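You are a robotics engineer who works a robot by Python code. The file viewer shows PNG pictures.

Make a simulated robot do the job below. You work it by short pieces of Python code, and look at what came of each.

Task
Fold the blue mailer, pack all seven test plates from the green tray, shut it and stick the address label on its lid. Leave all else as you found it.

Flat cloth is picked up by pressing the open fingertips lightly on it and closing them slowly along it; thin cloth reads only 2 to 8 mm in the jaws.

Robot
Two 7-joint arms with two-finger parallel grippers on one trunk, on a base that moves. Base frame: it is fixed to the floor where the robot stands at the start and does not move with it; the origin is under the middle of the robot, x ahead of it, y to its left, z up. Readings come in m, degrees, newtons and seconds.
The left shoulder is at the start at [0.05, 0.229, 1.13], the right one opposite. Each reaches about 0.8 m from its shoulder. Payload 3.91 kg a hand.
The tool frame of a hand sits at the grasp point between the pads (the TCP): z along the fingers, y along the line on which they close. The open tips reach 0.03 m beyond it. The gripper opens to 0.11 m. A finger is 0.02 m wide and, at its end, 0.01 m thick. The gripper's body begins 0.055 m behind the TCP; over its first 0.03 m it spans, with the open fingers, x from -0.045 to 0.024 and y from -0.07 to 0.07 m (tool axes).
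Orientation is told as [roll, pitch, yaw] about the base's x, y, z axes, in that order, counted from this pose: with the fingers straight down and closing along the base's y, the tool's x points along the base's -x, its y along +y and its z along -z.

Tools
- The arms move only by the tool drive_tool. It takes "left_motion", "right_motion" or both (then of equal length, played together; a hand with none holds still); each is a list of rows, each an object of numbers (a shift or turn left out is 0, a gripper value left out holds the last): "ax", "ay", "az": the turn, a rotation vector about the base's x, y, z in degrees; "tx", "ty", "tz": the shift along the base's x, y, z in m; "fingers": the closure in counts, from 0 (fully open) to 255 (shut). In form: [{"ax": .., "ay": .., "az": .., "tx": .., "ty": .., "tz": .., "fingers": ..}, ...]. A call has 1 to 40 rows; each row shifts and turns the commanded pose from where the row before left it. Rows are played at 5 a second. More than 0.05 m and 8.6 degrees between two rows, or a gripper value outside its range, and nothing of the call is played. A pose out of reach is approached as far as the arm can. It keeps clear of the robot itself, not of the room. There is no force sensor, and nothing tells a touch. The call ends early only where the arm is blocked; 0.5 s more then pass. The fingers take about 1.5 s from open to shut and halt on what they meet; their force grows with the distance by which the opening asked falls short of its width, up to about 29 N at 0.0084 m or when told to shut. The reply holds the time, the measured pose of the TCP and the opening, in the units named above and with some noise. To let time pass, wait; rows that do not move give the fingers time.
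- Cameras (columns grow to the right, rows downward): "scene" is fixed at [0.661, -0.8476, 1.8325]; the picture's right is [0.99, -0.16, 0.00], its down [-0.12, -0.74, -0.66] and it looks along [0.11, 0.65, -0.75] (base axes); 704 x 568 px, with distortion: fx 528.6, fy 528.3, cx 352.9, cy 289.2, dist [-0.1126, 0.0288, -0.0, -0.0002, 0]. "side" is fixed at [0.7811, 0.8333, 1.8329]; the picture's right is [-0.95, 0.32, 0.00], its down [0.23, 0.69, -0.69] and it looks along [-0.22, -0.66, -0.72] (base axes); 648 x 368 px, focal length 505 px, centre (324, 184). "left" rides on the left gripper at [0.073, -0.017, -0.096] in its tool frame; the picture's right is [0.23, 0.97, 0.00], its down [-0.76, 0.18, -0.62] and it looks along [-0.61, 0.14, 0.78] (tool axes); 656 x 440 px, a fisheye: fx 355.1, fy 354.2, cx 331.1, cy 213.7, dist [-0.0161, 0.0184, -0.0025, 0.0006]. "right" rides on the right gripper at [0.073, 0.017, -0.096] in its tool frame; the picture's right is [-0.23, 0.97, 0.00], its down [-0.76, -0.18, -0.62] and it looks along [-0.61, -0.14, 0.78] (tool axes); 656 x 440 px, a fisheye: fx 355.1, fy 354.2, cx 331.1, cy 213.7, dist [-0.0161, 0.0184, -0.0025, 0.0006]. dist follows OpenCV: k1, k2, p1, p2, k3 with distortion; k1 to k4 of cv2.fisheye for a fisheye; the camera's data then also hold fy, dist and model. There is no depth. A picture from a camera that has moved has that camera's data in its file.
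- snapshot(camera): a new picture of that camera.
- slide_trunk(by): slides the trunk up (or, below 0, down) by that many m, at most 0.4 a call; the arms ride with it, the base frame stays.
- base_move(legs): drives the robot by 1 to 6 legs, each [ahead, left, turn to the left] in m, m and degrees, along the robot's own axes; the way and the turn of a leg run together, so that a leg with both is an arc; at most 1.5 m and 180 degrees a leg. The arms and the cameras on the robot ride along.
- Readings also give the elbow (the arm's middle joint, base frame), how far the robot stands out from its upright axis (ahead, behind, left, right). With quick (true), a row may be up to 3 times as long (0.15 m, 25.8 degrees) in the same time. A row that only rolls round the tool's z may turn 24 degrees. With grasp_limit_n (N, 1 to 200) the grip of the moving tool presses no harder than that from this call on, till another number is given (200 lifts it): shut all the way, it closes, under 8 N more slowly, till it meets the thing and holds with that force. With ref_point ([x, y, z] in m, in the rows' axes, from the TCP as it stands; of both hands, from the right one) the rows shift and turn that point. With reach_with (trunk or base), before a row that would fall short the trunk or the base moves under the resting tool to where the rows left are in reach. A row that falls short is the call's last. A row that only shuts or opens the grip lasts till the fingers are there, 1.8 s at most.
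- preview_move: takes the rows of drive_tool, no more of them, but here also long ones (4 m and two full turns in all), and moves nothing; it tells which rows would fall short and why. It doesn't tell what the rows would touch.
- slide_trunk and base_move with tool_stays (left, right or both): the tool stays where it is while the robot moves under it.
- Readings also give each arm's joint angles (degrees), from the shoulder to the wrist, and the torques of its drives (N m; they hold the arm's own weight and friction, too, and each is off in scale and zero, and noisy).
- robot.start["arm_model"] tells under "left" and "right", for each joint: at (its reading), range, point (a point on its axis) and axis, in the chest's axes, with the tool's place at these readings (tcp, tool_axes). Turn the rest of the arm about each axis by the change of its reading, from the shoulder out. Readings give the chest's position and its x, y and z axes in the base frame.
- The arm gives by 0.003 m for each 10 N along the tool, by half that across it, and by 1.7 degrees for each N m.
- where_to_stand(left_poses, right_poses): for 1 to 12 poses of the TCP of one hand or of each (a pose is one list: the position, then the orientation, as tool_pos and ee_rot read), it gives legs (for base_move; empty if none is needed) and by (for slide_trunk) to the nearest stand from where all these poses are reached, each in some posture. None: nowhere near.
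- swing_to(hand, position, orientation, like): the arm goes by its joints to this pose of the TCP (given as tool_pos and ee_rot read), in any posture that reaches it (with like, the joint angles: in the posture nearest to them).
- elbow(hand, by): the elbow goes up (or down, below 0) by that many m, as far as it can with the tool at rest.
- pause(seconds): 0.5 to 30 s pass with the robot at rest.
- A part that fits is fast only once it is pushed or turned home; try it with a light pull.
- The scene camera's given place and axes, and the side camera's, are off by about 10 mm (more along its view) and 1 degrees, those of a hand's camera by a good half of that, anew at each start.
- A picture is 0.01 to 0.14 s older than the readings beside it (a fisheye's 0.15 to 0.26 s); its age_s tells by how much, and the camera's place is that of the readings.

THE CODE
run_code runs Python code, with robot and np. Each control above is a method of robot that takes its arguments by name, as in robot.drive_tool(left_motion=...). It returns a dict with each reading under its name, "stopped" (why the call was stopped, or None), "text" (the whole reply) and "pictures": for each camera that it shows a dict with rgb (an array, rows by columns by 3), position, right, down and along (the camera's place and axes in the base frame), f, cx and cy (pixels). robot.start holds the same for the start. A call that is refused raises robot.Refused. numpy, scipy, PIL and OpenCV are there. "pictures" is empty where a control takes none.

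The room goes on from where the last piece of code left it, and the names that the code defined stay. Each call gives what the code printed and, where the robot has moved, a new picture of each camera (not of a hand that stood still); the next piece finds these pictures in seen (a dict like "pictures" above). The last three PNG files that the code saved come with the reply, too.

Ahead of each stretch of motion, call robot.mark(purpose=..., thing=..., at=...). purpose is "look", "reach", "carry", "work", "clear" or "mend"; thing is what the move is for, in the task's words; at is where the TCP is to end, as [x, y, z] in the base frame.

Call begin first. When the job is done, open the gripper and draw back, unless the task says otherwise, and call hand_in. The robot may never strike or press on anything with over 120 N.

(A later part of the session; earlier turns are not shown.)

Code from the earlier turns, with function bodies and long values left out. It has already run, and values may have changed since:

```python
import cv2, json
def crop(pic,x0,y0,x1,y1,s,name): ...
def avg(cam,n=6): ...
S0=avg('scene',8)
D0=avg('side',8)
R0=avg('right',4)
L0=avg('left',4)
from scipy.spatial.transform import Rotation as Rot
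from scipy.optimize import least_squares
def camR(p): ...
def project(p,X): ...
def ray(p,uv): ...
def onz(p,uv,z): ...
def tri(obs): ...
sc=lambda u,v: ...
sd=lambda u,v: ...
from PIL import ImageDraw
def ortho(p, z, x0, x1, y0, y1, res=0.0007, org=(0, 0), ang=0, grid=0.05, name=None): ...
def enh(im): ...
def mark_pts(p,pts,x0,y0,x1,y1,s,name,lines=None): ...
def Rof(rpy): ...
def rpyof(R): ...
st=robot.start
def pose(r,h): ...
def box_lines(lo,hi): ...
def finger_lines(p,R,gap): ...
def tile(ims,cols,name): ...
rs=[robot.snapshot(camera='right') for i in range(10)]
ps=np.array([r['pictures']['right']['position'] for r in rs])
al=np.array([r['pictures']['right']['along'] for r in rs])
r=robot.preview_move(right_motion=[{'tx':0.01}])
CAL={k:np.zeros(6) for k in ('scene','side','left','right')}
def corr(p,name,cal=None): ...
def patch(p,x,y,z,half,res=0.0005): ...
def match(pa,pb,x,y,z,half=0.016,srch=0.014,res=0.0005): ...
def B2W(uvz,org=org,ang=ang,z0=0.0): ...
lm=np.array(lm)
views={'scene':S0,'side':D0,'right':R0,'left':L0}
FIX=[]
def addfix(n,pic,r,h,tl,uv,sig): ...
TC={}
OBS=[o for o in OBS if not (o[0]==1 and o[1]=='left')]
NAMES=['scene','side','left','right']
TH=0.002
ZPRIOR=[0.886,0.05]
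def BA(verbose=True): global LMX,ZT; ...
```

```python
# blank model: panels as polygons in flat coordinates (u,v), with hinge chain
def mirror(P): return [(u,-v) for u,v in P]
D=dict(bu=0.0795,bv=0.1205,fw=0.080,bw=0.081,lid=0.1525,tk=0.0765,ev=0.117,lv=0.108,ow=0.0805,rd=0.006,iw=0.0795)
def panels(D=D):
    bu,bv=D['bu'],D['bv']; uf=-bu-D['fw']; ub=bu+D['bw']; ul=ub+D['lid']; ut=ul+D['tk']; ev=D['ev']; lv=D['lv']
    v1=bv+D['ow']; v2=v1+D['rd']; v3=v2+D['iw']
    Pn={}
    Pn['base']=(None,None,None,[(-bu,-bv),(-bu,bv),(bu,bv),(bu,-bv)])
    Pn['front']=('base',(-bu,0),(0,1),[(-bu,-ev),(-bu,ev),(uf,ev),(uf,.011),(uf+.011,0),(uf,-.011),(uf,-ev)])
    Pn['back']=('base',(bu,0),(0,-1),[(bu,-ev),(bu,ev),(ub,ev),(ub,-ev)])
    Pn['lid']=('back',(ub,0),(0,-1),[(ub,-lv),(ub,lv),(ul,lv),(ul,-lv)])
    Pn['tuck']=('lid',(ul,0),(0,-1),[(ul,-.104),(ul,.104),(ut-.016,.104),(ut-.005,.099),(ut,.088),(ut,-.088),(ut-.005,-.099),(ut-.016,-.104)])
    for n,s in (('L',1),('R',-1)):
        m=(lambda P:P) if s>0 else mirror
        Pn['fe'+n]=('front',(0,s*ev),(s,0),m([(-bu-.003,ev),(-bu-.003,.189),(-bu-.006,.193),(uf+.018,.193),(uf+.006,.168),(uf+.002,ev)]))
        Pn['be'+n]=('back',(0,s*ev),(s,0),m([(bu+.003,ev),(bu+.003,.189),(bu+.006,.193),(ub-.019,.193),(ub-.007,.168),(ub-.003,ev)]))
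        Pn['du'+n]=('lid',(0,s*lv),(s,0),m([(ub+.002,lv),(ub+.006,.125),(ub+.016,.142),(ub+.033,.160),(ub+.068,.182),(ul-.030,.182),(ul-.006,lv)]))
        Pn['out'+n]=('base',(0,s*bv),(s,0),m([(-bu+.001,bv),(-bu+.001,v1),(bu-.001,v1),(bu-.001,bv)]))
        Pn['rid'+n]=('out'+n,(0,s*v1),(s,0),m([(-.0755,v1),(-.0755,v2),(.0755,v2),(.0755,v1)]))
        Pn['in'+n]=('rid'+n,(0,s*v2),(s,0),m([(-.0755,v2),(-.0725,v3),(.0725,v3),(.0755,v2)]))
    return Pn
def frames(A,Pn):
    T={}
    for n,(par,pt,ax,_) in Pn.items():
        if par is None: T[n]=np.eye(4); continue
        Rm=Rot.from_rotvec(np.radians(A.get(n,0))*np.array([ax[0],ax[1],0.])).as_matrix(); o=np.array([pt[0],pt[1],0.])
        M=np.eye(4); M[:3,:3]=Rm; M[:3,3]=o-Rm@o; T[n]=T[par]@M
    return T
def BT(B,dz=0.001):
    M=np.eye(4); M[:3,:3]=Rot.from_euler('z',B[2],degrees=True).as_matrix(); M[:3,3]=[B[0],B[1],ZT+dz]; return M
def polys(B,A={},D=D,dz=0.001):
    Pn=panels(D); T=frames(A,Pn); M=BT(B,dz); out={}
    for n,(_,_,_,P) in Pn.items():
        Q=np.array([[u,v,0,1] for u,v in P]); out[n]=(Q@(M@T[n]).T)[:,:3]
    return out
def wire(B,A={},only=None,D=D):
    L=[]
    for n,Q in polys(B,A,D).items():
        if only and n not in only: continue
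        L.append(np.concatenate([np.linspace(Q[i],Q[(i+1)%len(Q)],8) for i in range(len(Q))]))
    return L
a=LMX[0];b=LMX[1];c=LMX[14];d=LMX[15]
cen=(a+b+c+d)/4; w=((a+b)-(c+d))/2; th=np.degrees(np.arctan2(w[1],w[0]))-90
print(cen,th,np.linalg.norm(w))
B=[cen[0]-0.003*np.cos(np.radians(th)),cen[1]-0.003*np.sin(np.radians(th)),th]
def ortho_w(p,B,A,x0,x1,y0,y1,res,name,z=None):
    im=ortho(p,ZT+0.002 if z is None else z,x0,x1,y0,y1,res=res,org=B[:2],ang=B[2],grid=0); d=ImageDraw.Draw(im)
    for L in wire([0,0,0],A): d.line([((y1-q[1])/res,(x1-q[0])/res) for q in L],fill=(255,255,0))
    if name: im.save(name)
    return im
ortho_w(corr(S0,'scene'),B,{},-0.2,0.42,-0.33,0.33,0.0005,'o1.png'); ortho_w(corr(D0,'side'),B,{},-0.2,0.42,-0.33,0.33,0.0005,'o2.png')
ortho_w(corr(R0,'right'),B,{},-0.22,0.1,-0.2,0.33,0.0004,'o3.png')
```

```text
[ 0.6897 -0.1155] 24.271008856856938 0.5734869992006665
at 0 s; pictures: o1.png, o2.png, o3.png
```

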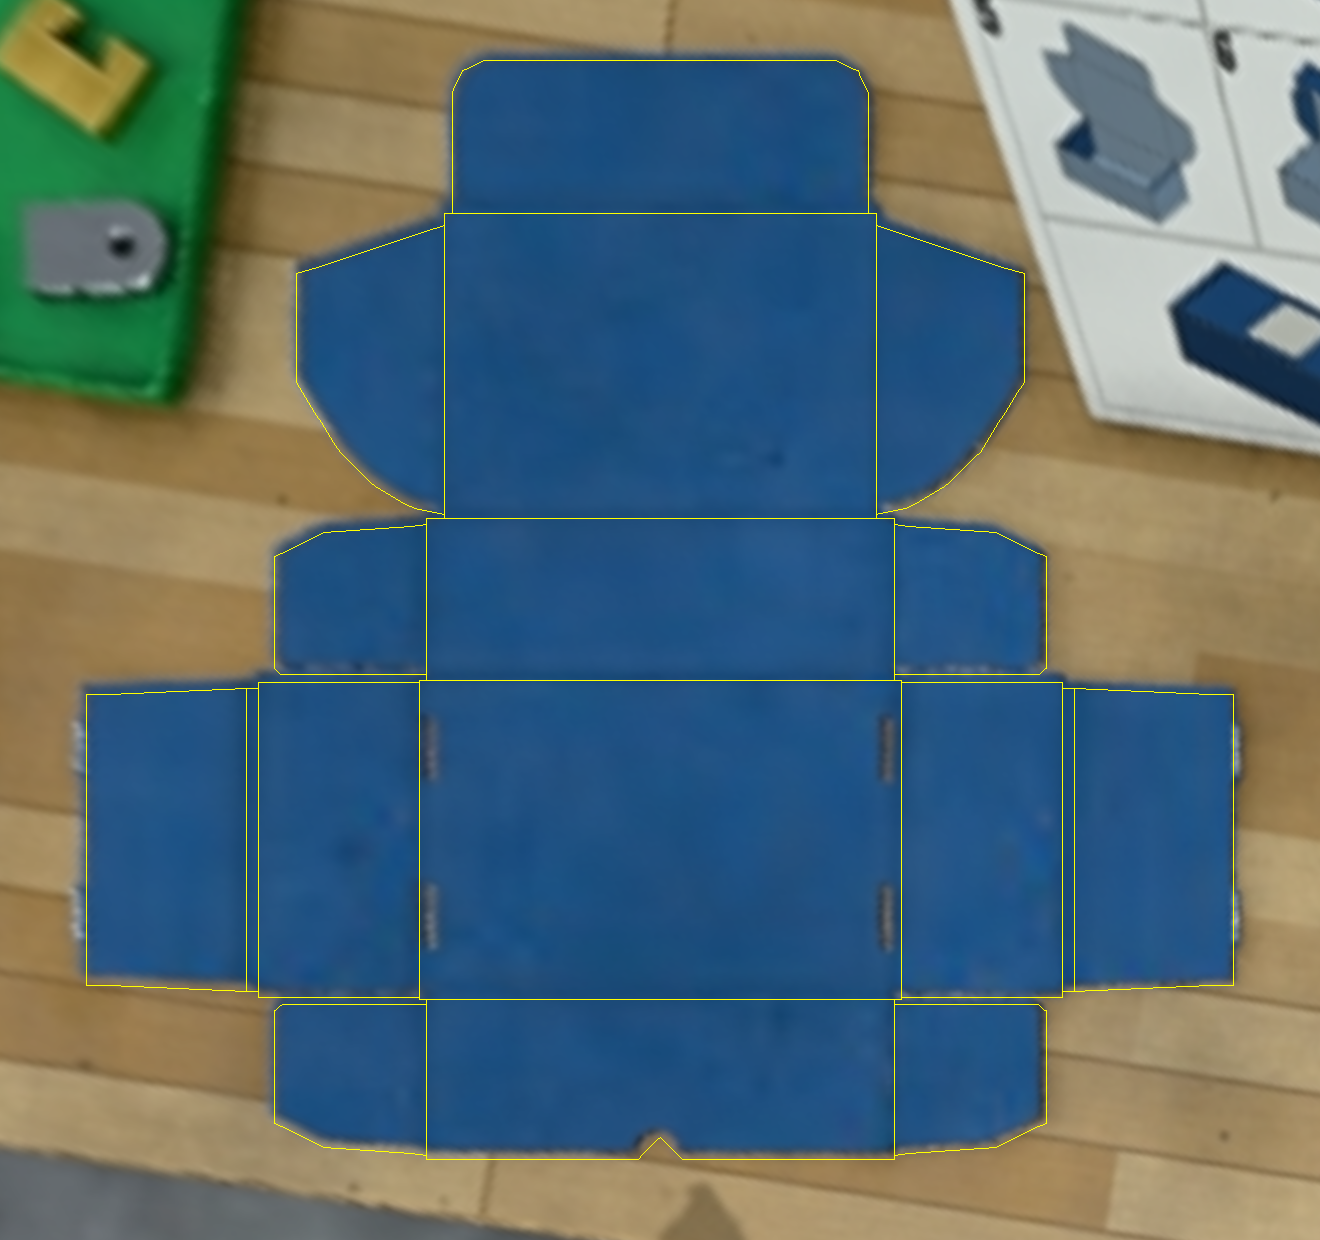

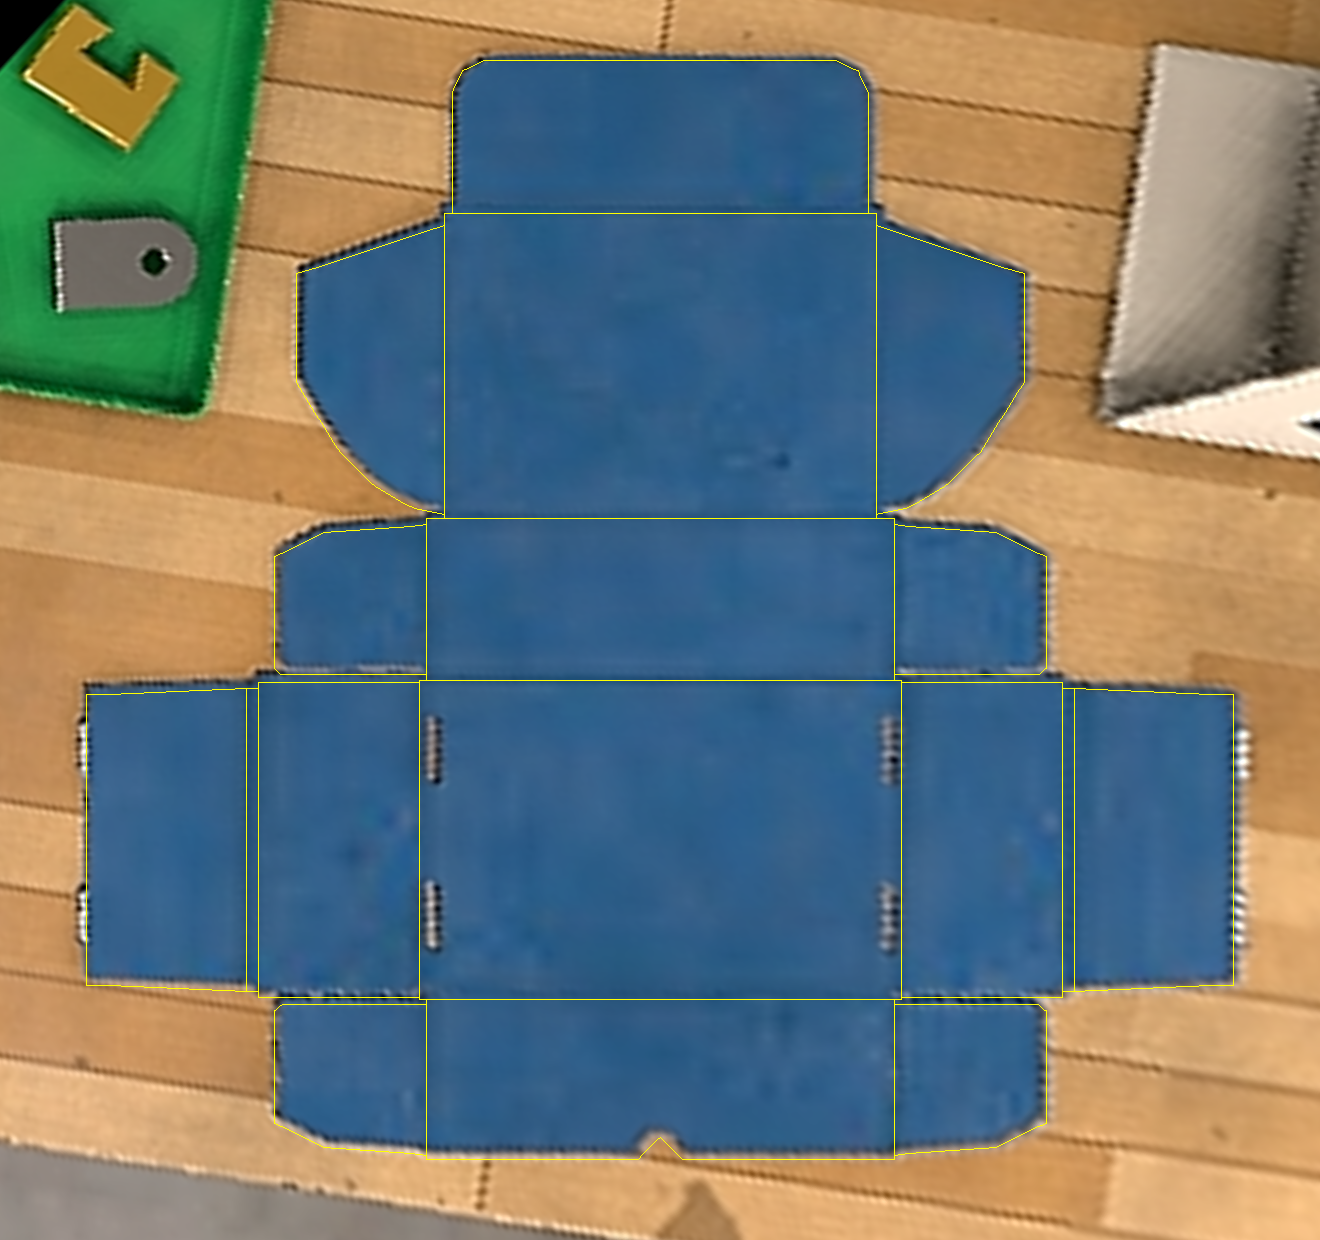

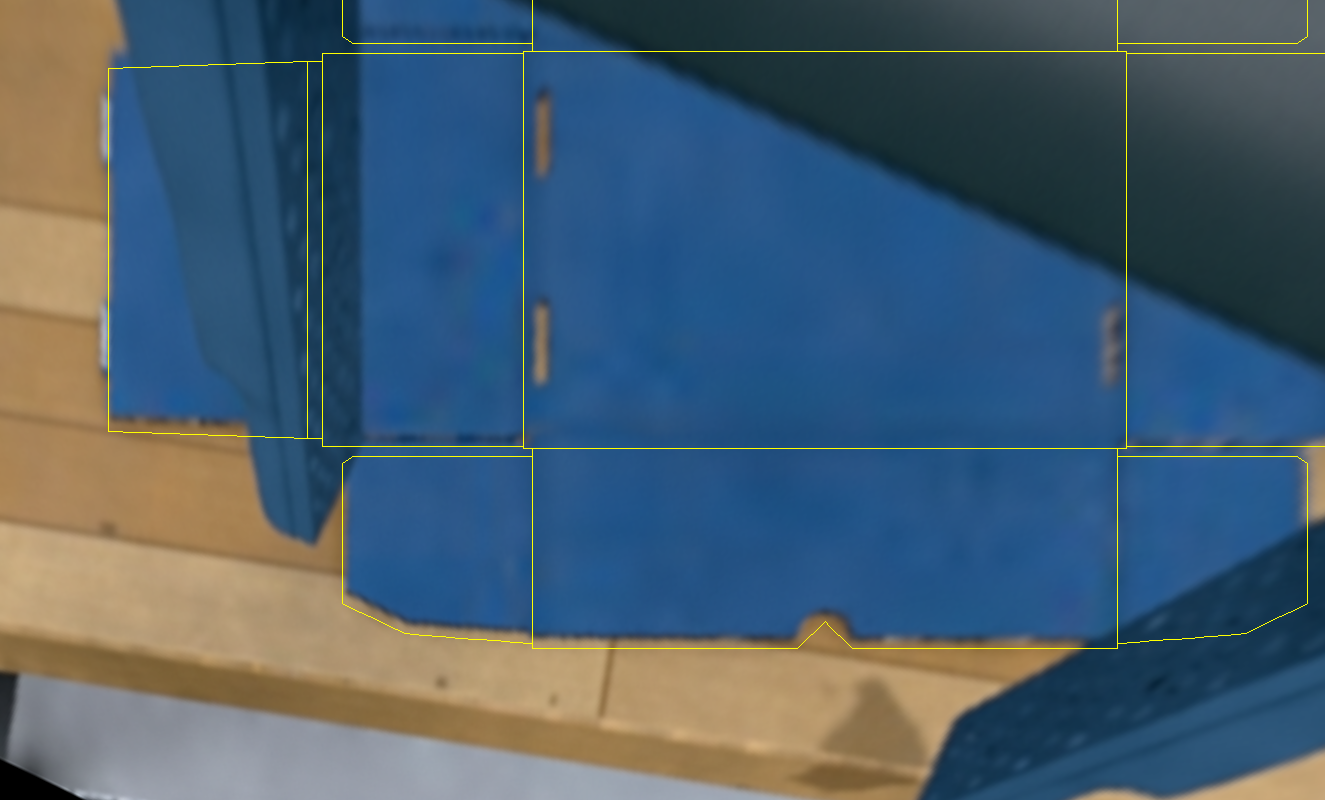

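```python
B=[0.6902,-0.1153,24.27]
AM=robot.start['arm_model']
def fk(h,q):
    m=AM[h]; Rm=np.eye(3); t=np.zeros(3); pts=[]; axs=[]
    for i in range(7):
        a=np.array(m['axis'][i]); a=a/np.linalg.norm(a); p=np.array(m['point'][i])
        pts.append(Rm@p+t); axs.append(Rm@a)
        Ri=Rot.from_rotvec(a*np.radians(q[i]-m['at'][i])).as_matrix()
        t=Rm@(p-Ri@p)+t; Rm=Rm@Ri
    return Rm@np.array(m['tcp'])+t, Rm@np.array(m['tool_axes']).T, np.array(pts), np.array(axs)
def chestT(stand):
    return np.array([stand[0],stand[1],stand[3]]),Rot.from_euler('z',stand[2],degrees=True).as_matrix()
def ik(h,p,R,stand,q0,n=60):
    c,Rc=chestT(stand); pl=Rc.T@(p-c); Rl=Rc.T@R; rg=np.array(AM[h]['range']); q=np.array(q0,float); mid=rg.mean(1); hw=(rg[:,1]-rg[:,0])/2
    for it in range(n):
        pp,RR,pts,axs=fk(h,q); e=np.r_[pl-pp,0.3*Rot.from_matrix(Rl@RR.T).as_rotvec()]
        J=np.vstack([np.cross(axs,pp-pts).T,0.3*axs.T]); Ji=J.T@np.linalg.inv(J@J.T+1e-4*np.eye(6))
        z=(q-mid)/hw; g=-0.15*z**5*(it<n-15)
        dq=np.degrees(Ji@e+(np.eye(7)-Ji@J)@g); dq*=min(1,20/max(1e-9,np.abs(dq).max()))
        q=np.clip(q+dq,rg[:,0]+1,rg[:,1]-1)
    pp,RR,pts,_=fk(h,q); err=np.linalg.norm(pl-pp)+0.3*np.linalg.norm(Rot.from_matrix(Rl@RR.T).as_rotvec())
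    return q,err,pts@Rc.T+c
def Rb(B=None):
    return Rot.from_euler('z',(B or globals()['B'])[2],degrees=True).as_matrix()
def W(u,v,z,Bq=None):
    Bq=Bq or B; return np.array([Bq[0],Bq[1],ZT])+Rb(Bq)@np.array([u,v,z])
def toB(p,Bq=None):
    Bq=Bq or B; return (np.asarray(p)-np.array([Bq[0],Bq[1],ZT]))@Rb(Bq)
def ori(z,x,Bq=None):
    # tool z (fingers) and rough tool x (camera side) in box axes
    z=np.array(z,float); z/=np.linalg.norm(z); x=np.array(x,float); x-=z*(x@z); x/=np.linalg.norm(x)
    return Rb(Bq)@np.stack([x,np.cross(z,x),z],1)
def tcp_for(pt,R,local): return np.asarray(pt)-R@np.array(local,float)
sn=lambda d:np.sin(np.radians(d)); cs=lambda d:np.cos(np.radians(d))
# table edge
e1=onz(corr(D0,'side'),project(D0,[0.665,-0.76,0.885]),ZT)[0]; e2=onz(corr(D0,'side'),project(D0,[0.395,0.205,0.885]),ZT)[0]
print(e1,e2, np.degrees(np.arctan2(*(e2-e1)[1::-1]))-90)
tn=np.array([(e2-e1)[1],-(e2-e1)[0]]); tn/=np.linalg.norm(tn); td=tn@e1[:2]; print(tn,td, tn@np.array(B[:2])-td)
qL=st['left_joint angles']; qR=st['right_joint angles']
for hd,vv,zz in ((20,0,1.25),):
    # stand on the line v=vv, 0.245 from table edge
    uu=-0.44
    pos=W(uu,vv,0); stand=[pos[0],pos[1],hd,zz]; print('stand',stand,'edge dist',td-tn@pos[:2])
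    tests=[('right',(-0.105,-0.03,0.03),(0,0,-1),(0,-1,0)),('right',(-0.105,-0.03,0.03),(0,0,-1),(0,1,0)),
           ('left',(0,0.08,0.03),(0,-sn(25),-cs(25)),(0,1,0)),('left',(0,0.08,0.03),(0,-sn(25),-cs(25)),(0,-1,0)),
           ('right',(0.11,-0.14,0.03),(0,0,-1),(-1,0,0)),('right',(0.11,-0.14,0.03),(0,0,-1),(1,0,0)),('right',(0.0,-0.23,0.03),(0,0,-1),(-1,0,0)),
           ('right',(0.11,-0.14,0.05),(0,0.9,-0.4),(0,0,1)),('right',(0.05,-0.10,0.2),(0,1,0),(0,0,1)),('right',(0.05,-0.10,0.2),(0,1,0),(-1,0,0)),('right',(0.08,0,0.3),(0.5,0,-1),(0,-1,0))]
    for h,p,z,x in tests:
        q,e,pts=ik(h,W(*p),ori(z,x),stand,qL if h=='left' else qR); print(h,p,x,q.round(0),round(e,4),'elbow',toB(pts[3]).round(2))
```

```text
[ 0.6639 -0.784   0.8784] [0.3933 0.1921 0.8784] 15.494733539399547
[0.9637 0.2671] 0.43037957660580883 0.2039327412650107
stand [np.float64(0.28908780715304405), np.float64(-0.29615632073418513), 20, 1.25] edge dist 0.23091676417803683
right (-0.105, -0.03, 0.03) (0, -1, 0) [  93.    9. -122.  107.  -97.   59. -171.] 0.0197 elbow [-0.1  -0.29  0.38]
right (-0.105, -0.03, 0.03) (0, 1, 0) [  79.   15. -107.  107. -107.   74.    2.] 0.0 elbow [-0.12 -0.32  0.31]
left (0, 0.08, 0.03) (0, 1, 0) [ 43.  40. -59. 102.  70. -73. -36.] 0.0 elbow [-0.18  0.4   0.2 ]
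left (0, 0.08, 0.03) (0, -1, 0) [-65. 146.  33. 104. 125. -18. 134.] 0.1454 elbow [-0.12  0.37  0.47]
right (0.11, -0.14, 0.03) (-1, 0, 0) [  78.   16.  -98.   61.  -95.   74. -138.] 0.0 elbow [-0.12 -0.32  0.3 ]
right (0.11, -0.14, 0.03) (1, 0, 0) [  78.   16. -100.   61.  -94.   73.   42.] 0.0 elbow [-0.12 -0.32  0.31]
right (0.0, -0.23, 0.03) (-1, 0, 0) [  77.   43. -100.   97. -102.   73. -127.] 0.0 elbow [-0.19 -0.44  0.31]
right (0.11, -0.14, 0.05) (0, 0, 1) [  60.   26.  -76.   46.  -39.   69. -102.] 0.0 elbow [-0.17 -0.37  0.23]
right (0.05, -0.1, 0.2) (0, 0, 1) [ 57.  40. -70.  80. -20.  58. -98.] 0.0 elbow [-0.21 -0.43  0.24]
right (0.05, -0.1, 0.2) (-1, 0, 0) [  32.   18.  -18.   80.  -67.   80. -163.] 0.0 elbow [-0.24 -0.33  0.13]
right (0.08, 0, 0.3) (0, -1, 0) [ 115.    7. -103.   86.  -90.   75. -171.] 0.1277 elbow [-0.13 -0.27  0.5 ]
at 0 s; pictures: none, as the robot has not moved
```

```python
tgt=W(-0.44,0,0); hd=20.0
d=np.array(tgt[:2])-np.array([0,0.001]); a=np.radians(hd/2)
leg=Rot.from_euler('z',-hd/2,degrees=True).as_matrix()[:2,:2]@d/(np.sin(a)/a)
robot.mark(purpose='reach',thing='blue mailer',at=[float(x) for x in W(-0.105,-0.04,0.08)])
r=robot.slide_trunk(by=0.12); print(r['text'])
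r=robot.base_move(legs=[[float(leg[0]),float(leg[1]),hd]]); print(r['text']); LAST=r
print(tgt, {k:v['rgb'].shape for k,v in r['pictures'].items()})
```

```text
time_s: 2.0
left_tool_pos: [0.2568, 0.5238, 1.2963]
left_ee_rot: [0.1, 0.0, 0.0]
left_finger_gap: 0.1098
left_joint angles: [34.2, 124.3, -18.3, 97.8, 121.5, -104.6, -3.7]
left_joint torques: [1.08, 10.84, 6.47, -2.31, 0.11, 0.02, -0.03]
left_elbow: [-0.03, 0.489, 1.4001]
right_tool_pos: [0.4072, -0.091, 1.2046]
right_ee_rot: [0.0, 0.0, -0.2]
right_finger_gap: 0.1099
right_joint angles: [114.8, 30.9, -93.2, 103.5, -67.1, 94.4, -107.0]
right_joint torques: [13.84, -0.76, 5.85, -3.02, 0.09, 0.13, -0.05]
right_elbow: [0.3013, -0.3713, 1.3658]
trunk travel left (down, up): [-0.47, 0.033]
robot x, y, heading: [-0.0005, 0.0027, 0.1]
stands out: [0.452, 0.295, 0.594, 0.428]
chest position: [0.0001, 0.0004, 1.251]
chest axes: [[1.0, 0.0, -0.0002], [0.0, 1.0, 0.0], [0.0002, 0.0, 1.0]]
time_s: 5.8
left_tool_pos: [0.3497, 0.2845, 1.298]
left_ee_rot: [-0.1, 0.0, 19.7]
left_finger_gap: 0.1098
left_joint angles: [34.1, 124.4, -18.2, 97.7, 121.5, -104.7, -3.7]
left_joint torques: [1.64, 10.26, 6.18, -2.05, 0.03, 0.13, 0.02]
left_elbow: [0.0907, 0.1537, 1.4013]
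right_tool_pos: [0.7, -0.244, 1.2062]
right_ee_rot: [-0.1, 0.0, 19.5]
right_finger_gap: 0.1099
right_joint angles: [114.9, 30.9, -93.1, 103.4, -67.0, 94.4, -107.1]
right_joint torques: [13.24, -0.4, 5.42, -2.63, -0.01, 0.05, -0.01]
right_elbow: [0.694, -0.5405, 1.3665]
trunk travel left (down, up): [-0.47, 0.033]
robot x, y, heading: [0.282, -0.2954, 19.5]
stands out: [0.452, 0.295, 0.594, 0.429]
chest position: [0.2858, -0.2936, 1.2508]
chest axes: [[0.9418, 0.3363, 0.0], [-0.3363, 0.9418, 0.0003], [0.0001, -0.0003, 1.0]]
[ 0.2891 -0.2962  0.8784] {}
at 6 s; pictures: scene, right, left, side
```

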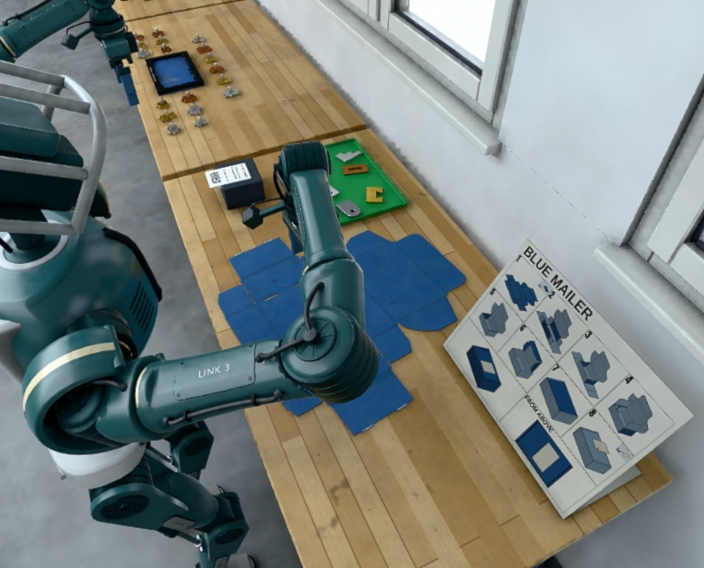

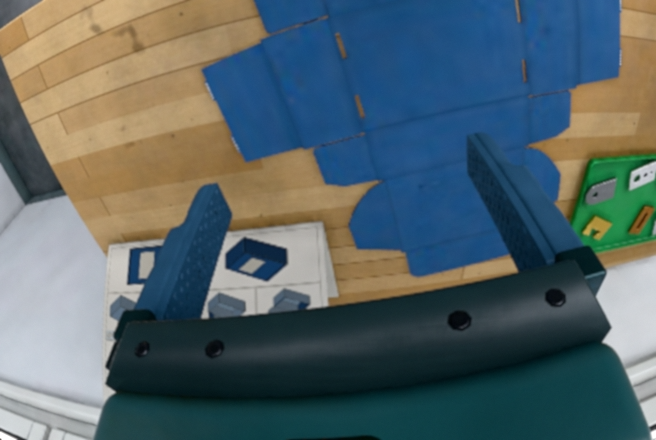

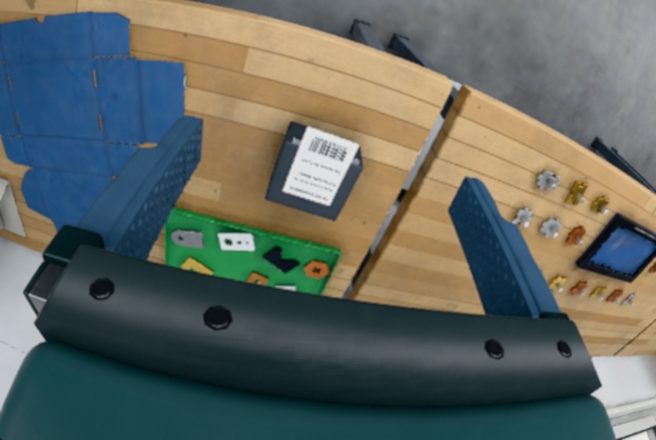

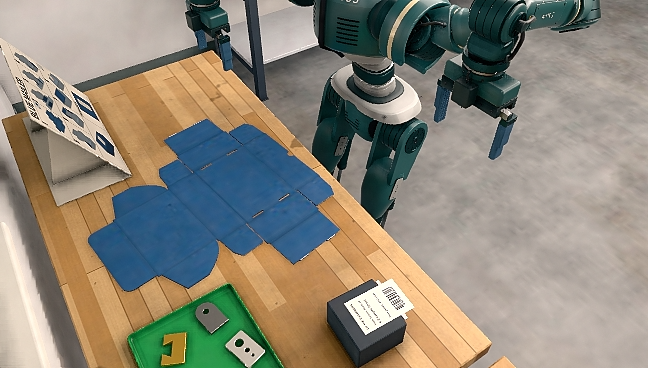

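```python
R1=avg('right',3); L1=avg('left',3)
for h,pic in (('right',R1),('left',L1)):
    p,R=pose(LAST,h); print(h,(pic['position']-p)@R, pic['position'], seen[h]['position'])
def addview(n,pic,thr=0.9,maxd=0.005,srch=0.008):
    q=corr(pic,n); ref=corr(D0,'side'); out=[]
    for k,xy in LMX.items():
        z=ZT+TH*lm[k][2]
        uvref=[o[3] for o in OBS if o[0]==k and o[1]=='side'][0]; X=onz(ref,uvref,z)[0]
        m=match(ref,q,X[0],X[1],z,srch=srch)
        if m and m[1]>thr and np.linalg.norm(m[0][:2]-X[:2])<maxd:
            OBS.append((k,n,pic,project(q,m[0])[0])); out.append((k,((m[0][:2]-X[:2])*1000).round(1).tolist()))
    print(n,out)
addview('right',R1,maxd=0.008); addview('left',L1,maxd=0.008)
s=BA()
a=LMX[0];b=LMX[1];c=LMX[14];d=LMX[15]
cen=(a+b+c+d)/4; w=((a+b)-(c+d))/2; print(cen,np.degrees(np.arctan2(w[1],w[0]))-90,np.linalg.norm(w))
```

```text
right [ 0.0736  0.0188 -0.0965] [ 0.6243 -0.2507  1.3027] [ 0.6243 -0.2507  1.3027]
left [ 0.0731 -0.0168 -0.0951] [0.2865 0.2442 1.3931] [0.2865 0.2442 1.3931]
right [(1, [5.1, -1.9]), (4, [3.9, -1.1]), (5, [3.9, -1.7]), (6, [3.0, -0.9]), (14, [1.7, 2.2]), (15, [1.1, 1.4]), (17, [3.0, 1.6]), (18, [1.2, 1.0]), (19, [1.7, 1.5]), (20, [1.8, -0.7]), (22, [0.6, -0.7]), (23, [0.9, -1.2]), (32, [5.1, -0.6]), (33, [5.2, -1.5]), (38, [2.5, 2.0])]
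left [(0, [3.1, -0.6]), (3, [2.2, -2.1]), (19, [3.2, -3.4]), (20, [2.7, -2.3]), (22, [3.8, -4.6]), (28, [0.2, 0.6]), (31, [3.5, -0.6]), (32, [4.6, -2.0])]
scene [ 3.4  8.7 -2.6] [-0.21  0.26  0.08]
side [-0.7 -2.6  7.4] [ 0.09 -0.13  0.08]
left [-1.4  0.   3.8] [ 0.11  0.17 -0.51]
right [-4.8 -3.2 -4.9] [ 0.16  0.17 -0.35]
ZT 0.8771434079072097 0.001059797656174838 rms 0.5196543105577741 xy sd [0.0009 0.0011 0.001  0.0012]
fix [('right', [-1.7, -0.2]), ('right', [-1.2, 0.8]), ('right', [0.8, -1.8]), ('right', [2.4, 0.3]), ('left', [-0.1, -2.2]), ('left', [-2.2, 1.5]), ('left', [0.1, -0.6]), ('left', [0.4, 1.1]), ('scene', [-0.3, -0.7]), ('scene', [-1.5, 0.3]), ('scene', [-0.4, -0.6]), ('scene', [-0.4, -0.4]), ('side', [-0.3, -0.8]), ('side', [0.1, -0.2]), ('side', [-0.1, 0.3]), ('side', [-0.3, -0.8])]
[ 0.6906 -0.1149] 24.329938448991513 0.5732759616749397
at 6 s; pictures: none, as the robot has not moved
```

```python
from scipy.spatial.transform import Slerp
B=[0.6908,-0.1149,24.33]
CMD={h:[np.array(LAST[h+'_tool_pos'],float),Rof([0,0,19.6 if h=='left' else 19.5]),0] for h in ('left','right')}
def g2c(gap): return int(np.clip(round(255*(1-gap/0.11)),0,255))
def c2g(c): return 0.11*(1-c/255)
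def ang_between(Ra,Rb_): return np.degrees(np.linalg.norm(Rot.from_matrix(Rb_@Ra.T).as_rotvec()))
def seg(a,b,n=None,v=0.035,w=7.5,ease=False):
    # poses a,b = [p,R,fingers]; returns the poses after a
    if n is None: n=max(1,int(np.ceil(max(np.linalg.norm(b[0]-a[0])/v,ang_between(a[1],b[1])/w)*(1.25 if ease else 1)-1e-6)))
    rv=Rot.from_matrix(b[1]@a[1].T).as_rotvec(); out=[]
    for i in range(1,n+1):
        t=i/n
        if ease: t=0.5*t+0.5*(3*t*t-2*t**3)
        out.append([a[0]+(b[0]-a[0])*t,Rot.from_rotvec(rv*t).as_matrix()@a[1],int(round(a[2]+(b[2]-a[2])*t))])
    return out
def path(h,wps,start=None,**kw):
    cur=start or CMD[h]; out=[]
    for w_ in wps:
        k=dict(kw); 
        if len(w_)>3: k.update(w_[3])
        b=[np.array(w_[0],float) if w_[0] is not None else cur[0],w_[1] if w_[1] is not None else cur[1],w_[2] if w_[2] is not None else cur[2]]
        out+=seg(cur,b,**k); cur=b
    return out
def stretch(h,P,n,start=None):
    Q=[start or CMD[h]]+P; out=[]
    for i in range(1,n+1):
        t=i*len(P)/n; j=min(int(np.floor(t-1e-9)),len(P)-1); f=t-j; a,b=Q[j],Q[j+1]
        rv=Rot.from_matrix(b[1]@a[1].T).as_rotvec()
        out.append([a[0]+(b[0]-a[0])*f,Rot.from_rotvec(rv*f).as_matrix()@a[1],int(round(a[2]+(b[2]-a[2])*f))])
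    return out
def rows_of(cur,P):
    rows=[]
    for p,R,f in P:
        d=p-cur[0]; a=np.degrees(Rot.from_matrix(R@cur[1].T).as_rotvec())
        row=dict(tx=float(d[0]),ty=float(d[1]),tz=float(d[2]),ax=float(a[0]),ay=float(a[1]),az=float(a[2]))
        if f!=cur[2]: row['fingers']=int(f)
        rows.append(row); cur=[p,R,f]
    return rows
def equal(L,Rr):
    if L and Rr and len(L)!=len(Rr):
        n=max(len(L),len(Rr)); L=stretch('left',L,n); Rr=stretch('right',Rr,n)
    return L,Rr
def preview(L=None,Rr=None):
    L,Rr=equal(L,Rr); kw={}
    n=len(L or Rr); k=int(np.ceil(n/40))
    sub=lambda P:P[::-1][::k][::-1]
    if L: kw['left_motion']=rows_of(CMD['left'],sub(L))
    if Rr: kw['right_motion']=rows_of(CMD['right'],sub(Rr))
    t=robot.preview_move(**kw)['text']; print('preview',n,'rows:',t); return t
HIST=[]
def report(r,hands=('left','right')):
    for h in hands:
        p,R=pose(r,h); e=(p-CMD[h][0])@Rb(); er=np.degrees(Rot.from_matrix(R@CMD[h][1].T).as_rotvec())@Rb()
        print(f" {h:5s} tcpB {toB(p).round(4)} err(mm) {(e*1000).round(1)} rot {er.round(1)} gap {r[h+'_finger_gap']} q {np.round(r[h+'_joint angles']).astype(int).tolist()} tq {r[h+'_joint torques']}")
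def go(L=None,Rr=None,quiet=False,**opt):
    global LAST
    L,Rr=equal(L,Rr); n=len(L or Rr)
    for i in range(0,n,40):
        kw=dict(opt)
        if L: kw['left_motion']=rows_of(CMD['left'],L[i:i+40])
        if Rr: kw['right_motion']=rows_of(CMD['right'],Rr[i:i+40])
        r=robot.drive_tool(**kw); LAST=r
        if L: CMD['left']=list(L[i:i+40][-1])
        if Rr: CMD['right']=list(Rr[i:i+40][-1])
        HIST.append((r,{h:list(CMD[h]) for h in CMD}))
        extra=[l for l in r['text'].split('\n') if not l.startswith(('time_s','left_','right_','trunk','robot x','stands','chest'))]
        if r['stopped'] or extra: print('!!',r['stopped'],extra)
        if r['stopped']: report(r); raise RuntimeError('stopped')
    if not quiet: print('t',r['time_s']); report(r)
    return r
def mk(purpose,thing,p): robot.mark(purpose=purpose,thing=thing,at=[float(x) for x in p])
# crude hand shape for clearance checks
def grid_box(lo,hi,st=0.004):
    g=[np.linspace(a,b,max(2,int(np.ceil((b-a)/st))+1)) for a,b in zip(lo,hi)]
    P=np.stack(np.meshgrid(*g,indexing='ij'),-1).reshape(-1,3)
    return P[((np.abs(P-np.array(lo))<1e-9)|(np.abs(P-np.array(hi))<1e-9)).any(1)]
def hand_boxes(h,gap):
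    s=1 if h=='right' else -1; g=gap/2
    return {'f+':((-.01,g,-.04),(.01,g+.01,.03)),'f-':((-.01,-g-.01,-.04),(.01,-g,.03)),
     'w+':((.01,g,-.04),(.015,g+.01,.005)),'w-':((.01,-g-.01,-.04),(.015,-g,.005)),
     'c+':((-.012,g,-.055),(.018,g+.015,-.04)),'c-':((-.012,-g-.015,-.055),(.018,-g,-.04)),
     'body':((-.026,-.07,-.11),(.026,.07,-.055)),'motor':((-.045,-.02,-.105),(-.026,.02,-.055)),
     'wrist':((-.04,-.04,-.23),(.04,.04,-.11)),'cam':((.03,s*.017-.018,-.13),(.10,s*.017+.018,-.088))}
def hand_pts(h,P,st=0.006):
    return {k:grid_box(lo,hi,st)@P[1].T+P[0] for k,(lo,hi) in hand_boxes(h,c2g(P[2])).items()}
def box_dist(X,h,P):
    Xl=(X-P[0])@P[1]; out={}
    for k,(lo,hi) in hand_boxes(h,c2g(P[2])).items():
        q=np.maximum(np.array(lo)-Xl,Xl-np.array(hi)); out[k]=float((np.linalg.norm(np.maximum(q,0),axis=1)+np.minimum(q.max(1),0)).min())
    return out
def hh(PL,PR):
    X=np.concatenate(list(hand_pts('left',PL,0.012).values())); d=box_dist(X,'right',PR); k=min(d,key=d.get); return k,round(d[k],3)
def lowest(h,P): 
    d={k:v[:,2].min()-ZT for k,v in hand_pts(h,P,0.2).items()}; k=min(d,key=d.get); return k,round(d[k],4)
RL=ori((0,-sn(25),-cs(25)),(0,1,0)); RR=ori((sn(2),0,-cs(2)),(0,1,0))
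gL=g2c(0.07)
pL=tcp_for(W(0.005,0.065,0.0),RL,(0.01,0,0.03)); pR=tcp_for(W(-0.165,-0.04,0.0),RR,(0,-0.055,0.03))
print(lowest('left',[pL,RL,gL]),lowest('right',[pR,RR,0]),hh([pL,RL,gL],[pR,RR,0]))
PL=path('left',[(pL+[0,0,0.04],RL,gL)],ease=True); PR=path('right',[(pR+[0,0,0.04],RR,0)],ease=True)
PL,PR=equal(PL,PR); print(len(PL),min(hh(a,b)[1] for a,b in zip(PL,PR)))
preview(PL,PR)
print([toB(p[0]).round(2).tolist() for p in PL[::3]])
print(toB(onz(corr(S0,'scene'),[228,172],0.96)[0]))
```

```text
('f+', np.float64(0.0)) ('f-', np.float64(-0.0003)) ('cam', 0.024)
21 0.024
preview 21 rows: left hand would fall short: row 20, 21 (row 20: joint 1, 2 at its end (1 is at the shoulder); short by 0.015 m and 2.0 degrees; another posture of the arm reaches the last pose; with reach_with the robot looks for a place from which the rows are in reach)
[[-0.14, 0.49, 0.41], [-0.12, 0.44, 0.37], [-0.1, 0.38, 0.32], [-0.08, 0.3, 0.26], [-0.05, 0.22, 0.19], [-0.02, 0.15, 0.14], [-0.0, 0.09, 0.09]]
[0.0486 0.5166 0.0829]
at 6 s; pictures: scene, side
```

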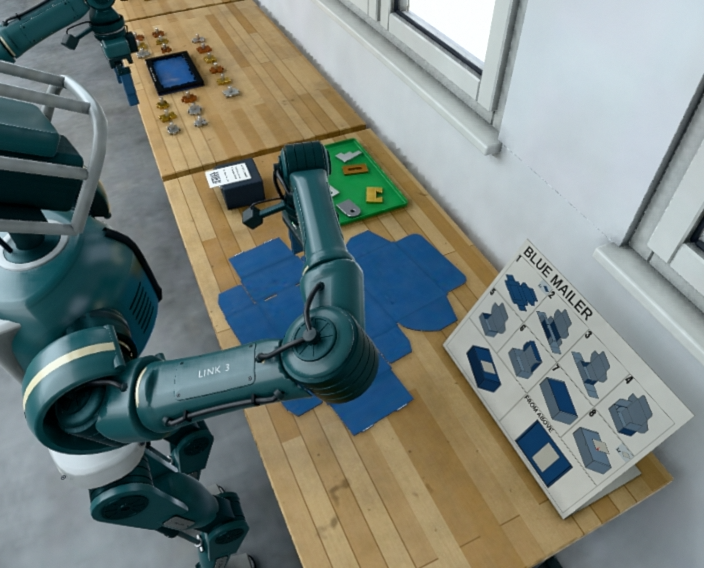

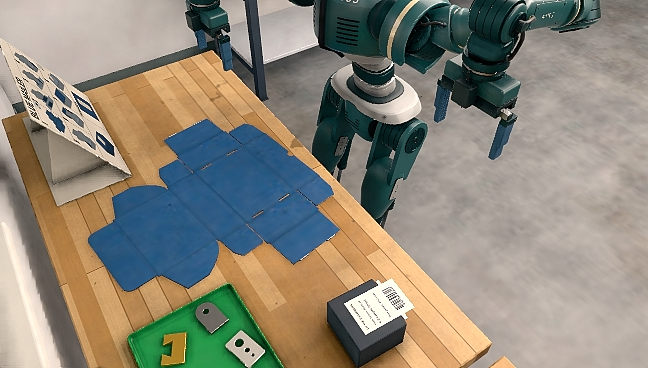

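```python
def stand_now(r=None):
    r=r or LAST; c=r['chest position']; ax=np.array(r['chest axes']); return [c[0],c[1],np.degrees(np.arctan2(ax[0][1],ax[0][0])),c[2]]
def swing_sim(h,q0,q1,n=12):
    c,Rc=chestT(stand_now())
    for t in np.linspace(0,1,n):
        q=np.array(q0)*(1-t)+np.array(q1)*t; p,R,pts,_=fk(h,q); P=[c+Rc@p,Rc@R,CMD[h][2]]
        o=CMD['right' if h=='left' else 'left']
        print(toB(P[0]).round(3),lowest(h,P),'elbow',toB(c+Rc@pts[3]).round(2),hh(P,o) if h=='left' else hh(o,P))
p1=pL+Rb()@np.array([0,0.05,0.12])
q1,e,pts=ik('left',p1,RL,stand_now(),[60,35,-80,100,80,-75,-30]); print(q1,e)
swing_sim('left',LAST['left_joint angles'],q1)
```

```text
[ 67.9621  52.5491 -71.845  109.8161  90.6999 -73.3147 -32.0661] 1.8637409428152054e-16
[-0.145  0.506  0.421] ('f-', np.float64(0.3912)) elbow [-0.43  0.49  0.53] ('body', 0.489)
[-0.126  0.506  0.379] ('f+', np.float64(0.345)) elbow [-0.42  0.51  0.49] ('body', 0.489)
[-0.106  0.497  0.338] ('f+', np.float64(0.3003)) elbow [-0.4   0.52  0.46] ('body', 0.481)
[-0.084  0.479  0.3  ] ('f+', np.float64(0.2588)) elbow [-0.38  0.53  0.44] ('body', 0.466)
[-0.062  0.452  0.265] ('f+', np.float64(0.2217)) elbow [-0.36  0.54  0.41] ('f+', 0.444)
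[-0.041  0.417  0.234] ('f+', np.float64(0.1898)) elbow [-0.34  0.54  0.38] ('f+', 0.416)
[-0.022  0.376  0.209] ('f+', np.float64(0.164)) elbow [-0.31  0.53  0.36] ('f+', 0.384)
[-0.006  0.33   0.188] ('f+', np.float64(0.1442)) elbow [-0.28  0.52  0.34] ('f+', 0.346)
[0.006 0.279 0.173] ('f+', np.float64(0.1306)) elbow [-0.25  0.51  0.33] ('f+', 0.306)
[0.012 0.226 0.162] ('f+', np.float64(0.1226)) elbow [-0.22  0.49  0.31] ('f+', 0.267)
[0.011 0.172 0.155] ('f+', np.float64(0.1194)) elbow [-0.19  0.47  0.31] ('f+', 0.223)
[0.005 0.119 0.151] ('f-', np.float64(0.12)) elbow [-0.16  0.45  0.3 ] ('f+', 0.178)
at 6 s; pictures: none, as the robot has not moved
```

```python
def swing(h,p,R,like=None):
    global LAST
    kw=dict(hand=h,position=[float(x) for x in p],orientation=[float(x) for x in rpyof(R)])
    if like is not None: kw['like']=[float(x) for x in like]
    r=robot.swing_to(**kw); LAST=r; CMD[h]=[np.array(p),R,CMD[h][2]]; HIST.append((r,{k:list(CMD[k]) for k in CMD}))
    print('swing',r['stopped']); report(r); return r
mk('reach','blue mailer',pL)
swing('left',p1,RL,q1)
PL=path('left',[(pL+[0,0,0.015],RL,gL)],ease=True); PR=path('right',[(pR+[0,0,0.025],RR,0)],ease=True)
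PL,PR=equal(PL,PR); print(len(PL),min(hh(a,b)[1] for a,b in zip(PL,PR)))
t=preview(PL,PR)
if 'every row' in t:
    mk('reach','blue mailer front wall',pR); go(PL,PR)
```

```text
swing None
 left  tcpB [0.0057 0.1176 0.1514] err(mm) [ 0.7 -1.  -0.1] rot [-0.2 -0.1 -0.1] gap 0.1098 q [69, 53, -72, 110, 91, -73, -32] tq [10.73, 3.53, 7.47, 1.95, 0.32, 0.56, 0.02]
 right tcpB [-0.0448 -0.1211  0.3291] err(mm) [0.  0.3 0. ] rot [-0.1  0.  -0. ] gap 0.1099 q [115, 31, -93, 103, -67, 94, -107] tq [12.89, 0.03, 5.51, -2.28, 0.04, 0.07, 0.0]
15 0.028
preview 15 rows: every row is in reach
!! None ["left joints allow a turn about the tool's z of: [140.0, -210.0]", "right joints allow a turn about the tool's z of: [170.0, -180.0]"]
t 12.6
 left  tcpB [0.0039 0.0687 0.0442] err(mm) [-1.1  0.1 -2.3] rot [-0.1 -0.1  0. ] gap 0.07 q [59, 42, -78, 101, 78, -63, -31] tq [12.18, 2.46, 6.87, 2.79, 0.31, 0.44, 0.06]
 right tcpB [-0.1115 -0.0384  0.0588] err(mm) [-0.4  1.6  1.9] rot [-0.   0.   0.2] gap 0.1099 q [92, 14, -117, 112, -101, 65, 6] tq [13.16, -0.1, 5.06, 0.32, -0.02, 0.05, -0.07]
at 13 s; pictures: scene, right, left, side
```

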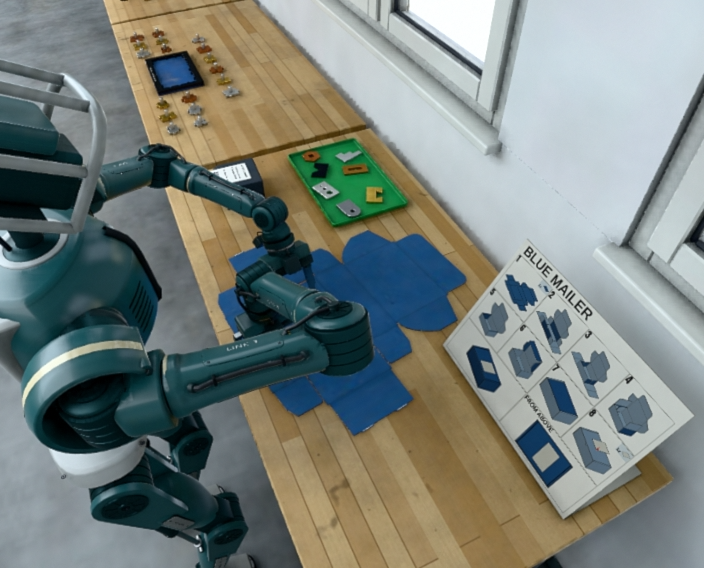

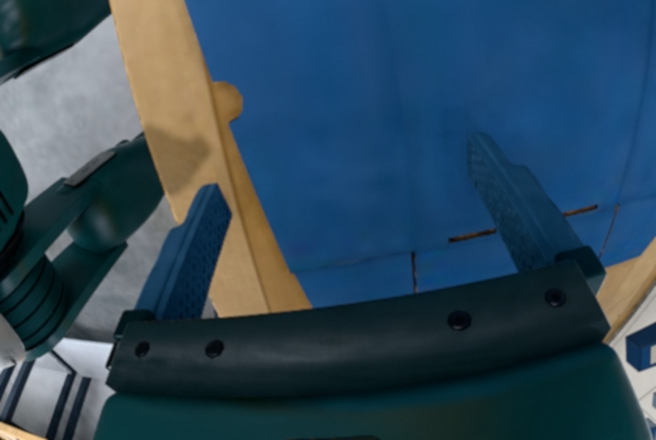

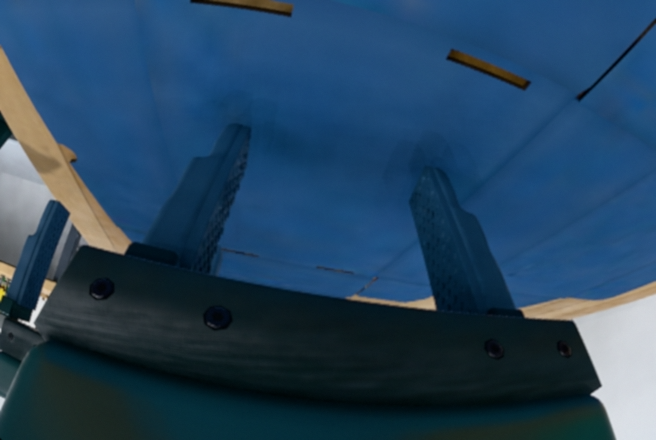

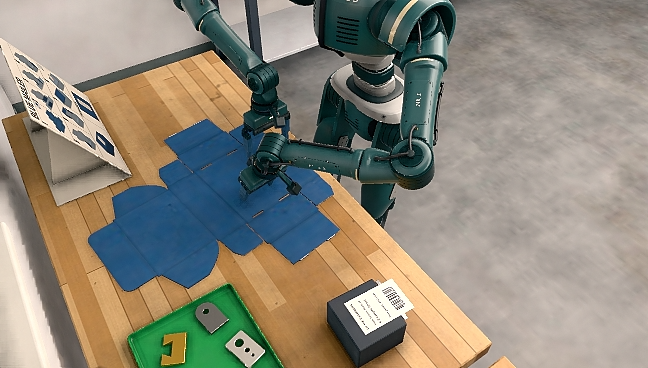

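```python
def show(n,A={},pic=None,box=None,s=2.2,name=None,only=None,extra=None,gamma=0.75,Bq=None):
    pic=corr(pic or seen[n],n); H,Wd=pic['rgb'].shape[:2]; box=box or (0,0,Wd,H)
    q=dict(pic); q['rgb']=(255*(pic['rgb']/255.)**gamma).astype(np.uint8)
    L=(wire(Bq or B,A,only) if A is not None else [])+(extra or [])
    L2=[]
    for l in L:
        ok=((l-pic['position'])@pic['along'])/np.linalg.norm(l-pic['position'],axis=1)>0.15
        idx=np.where(ok)[0]
        for part in np.split(idx,np.where(np.diff(idx)>1)[0]+1):
            if len(part)>1: L2.append(l[part])
    return mark_pts(q,None,*box,s,name or n+'.png',L2)
for h in ('left','right'):
    p,R=pose(LAST,h); print(h,(seen[h]['position']-p)@R)
    c,Rc=chestT(stand_now()); pp,RRr,_,_=fk(h,LAST[h+'_joint angles']); print(' fk',toB(c+Rc@pp),'cmd',toB(CMD[h][0]))
    show(h)
print(LAST['text'])
```

```text
left [ 0.073  -0.0171 -0.0969]
 fk [0.0052 0.0689 0.0444] cmd [0.005  0.0686 0.0464]
right [ 0.073   0.0162 -0.0952]
 fk [-0.1112 -0.0381  0.0577] cmd [-0.1111 -0.04    0.0569]
time_s: 12.6
left_tool_pos: [0.666, -0.0507, 0.9213]
left_ee_rot: [0.1, -25.1, -65.7]
left_finger_gap: 0.07
left_joint angles: [58.7, 42.4, -78.4, 101.3, 78.4, -62.7, -31.2]
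left_joint torques: [12.18, 2.46, 6.87, 2.79, 0.31, 0.44, 0.06]
left_elbow: [0.3862, 0.1907, 1.1315]
right_tool_pos: [0.605, -0.1958, 0.9359]
right_ee_rot: [2.0, 0.0, -65.5]
right_finger_gap: 0.1099
right_joint angles: [92.3, 13.6, -117.0, 112.5, -100.7, 65.0, 6.4]
right_joint torques: [13.16, -0.1, 5.06, 0.32, -0.02, 0.05, -0.07]
right_elbow: [0.7174, -0.438, 1.2556]
left joints allow a turn about the tool's z of: [140.0, -210.0]
right joints allow a turn about the tool's z of: [170.0, -180.0]
trunk travel left (down, up): [-0.47, 0.033]
robot x, y, heading: [0.2822, -0.2955, 19.5]
stands out: [0.496, 0.295, 0.49, 0.347]
chest position: [0.2863, -0.2936, 1.2521]
chest axes: [[0.9417, 0.3364, 0.0], [-0.3364, 0.9417, -0.0001], [0.0, 0.0001, 1.0]]
at 13 s; pictures: left.png, right.png
```

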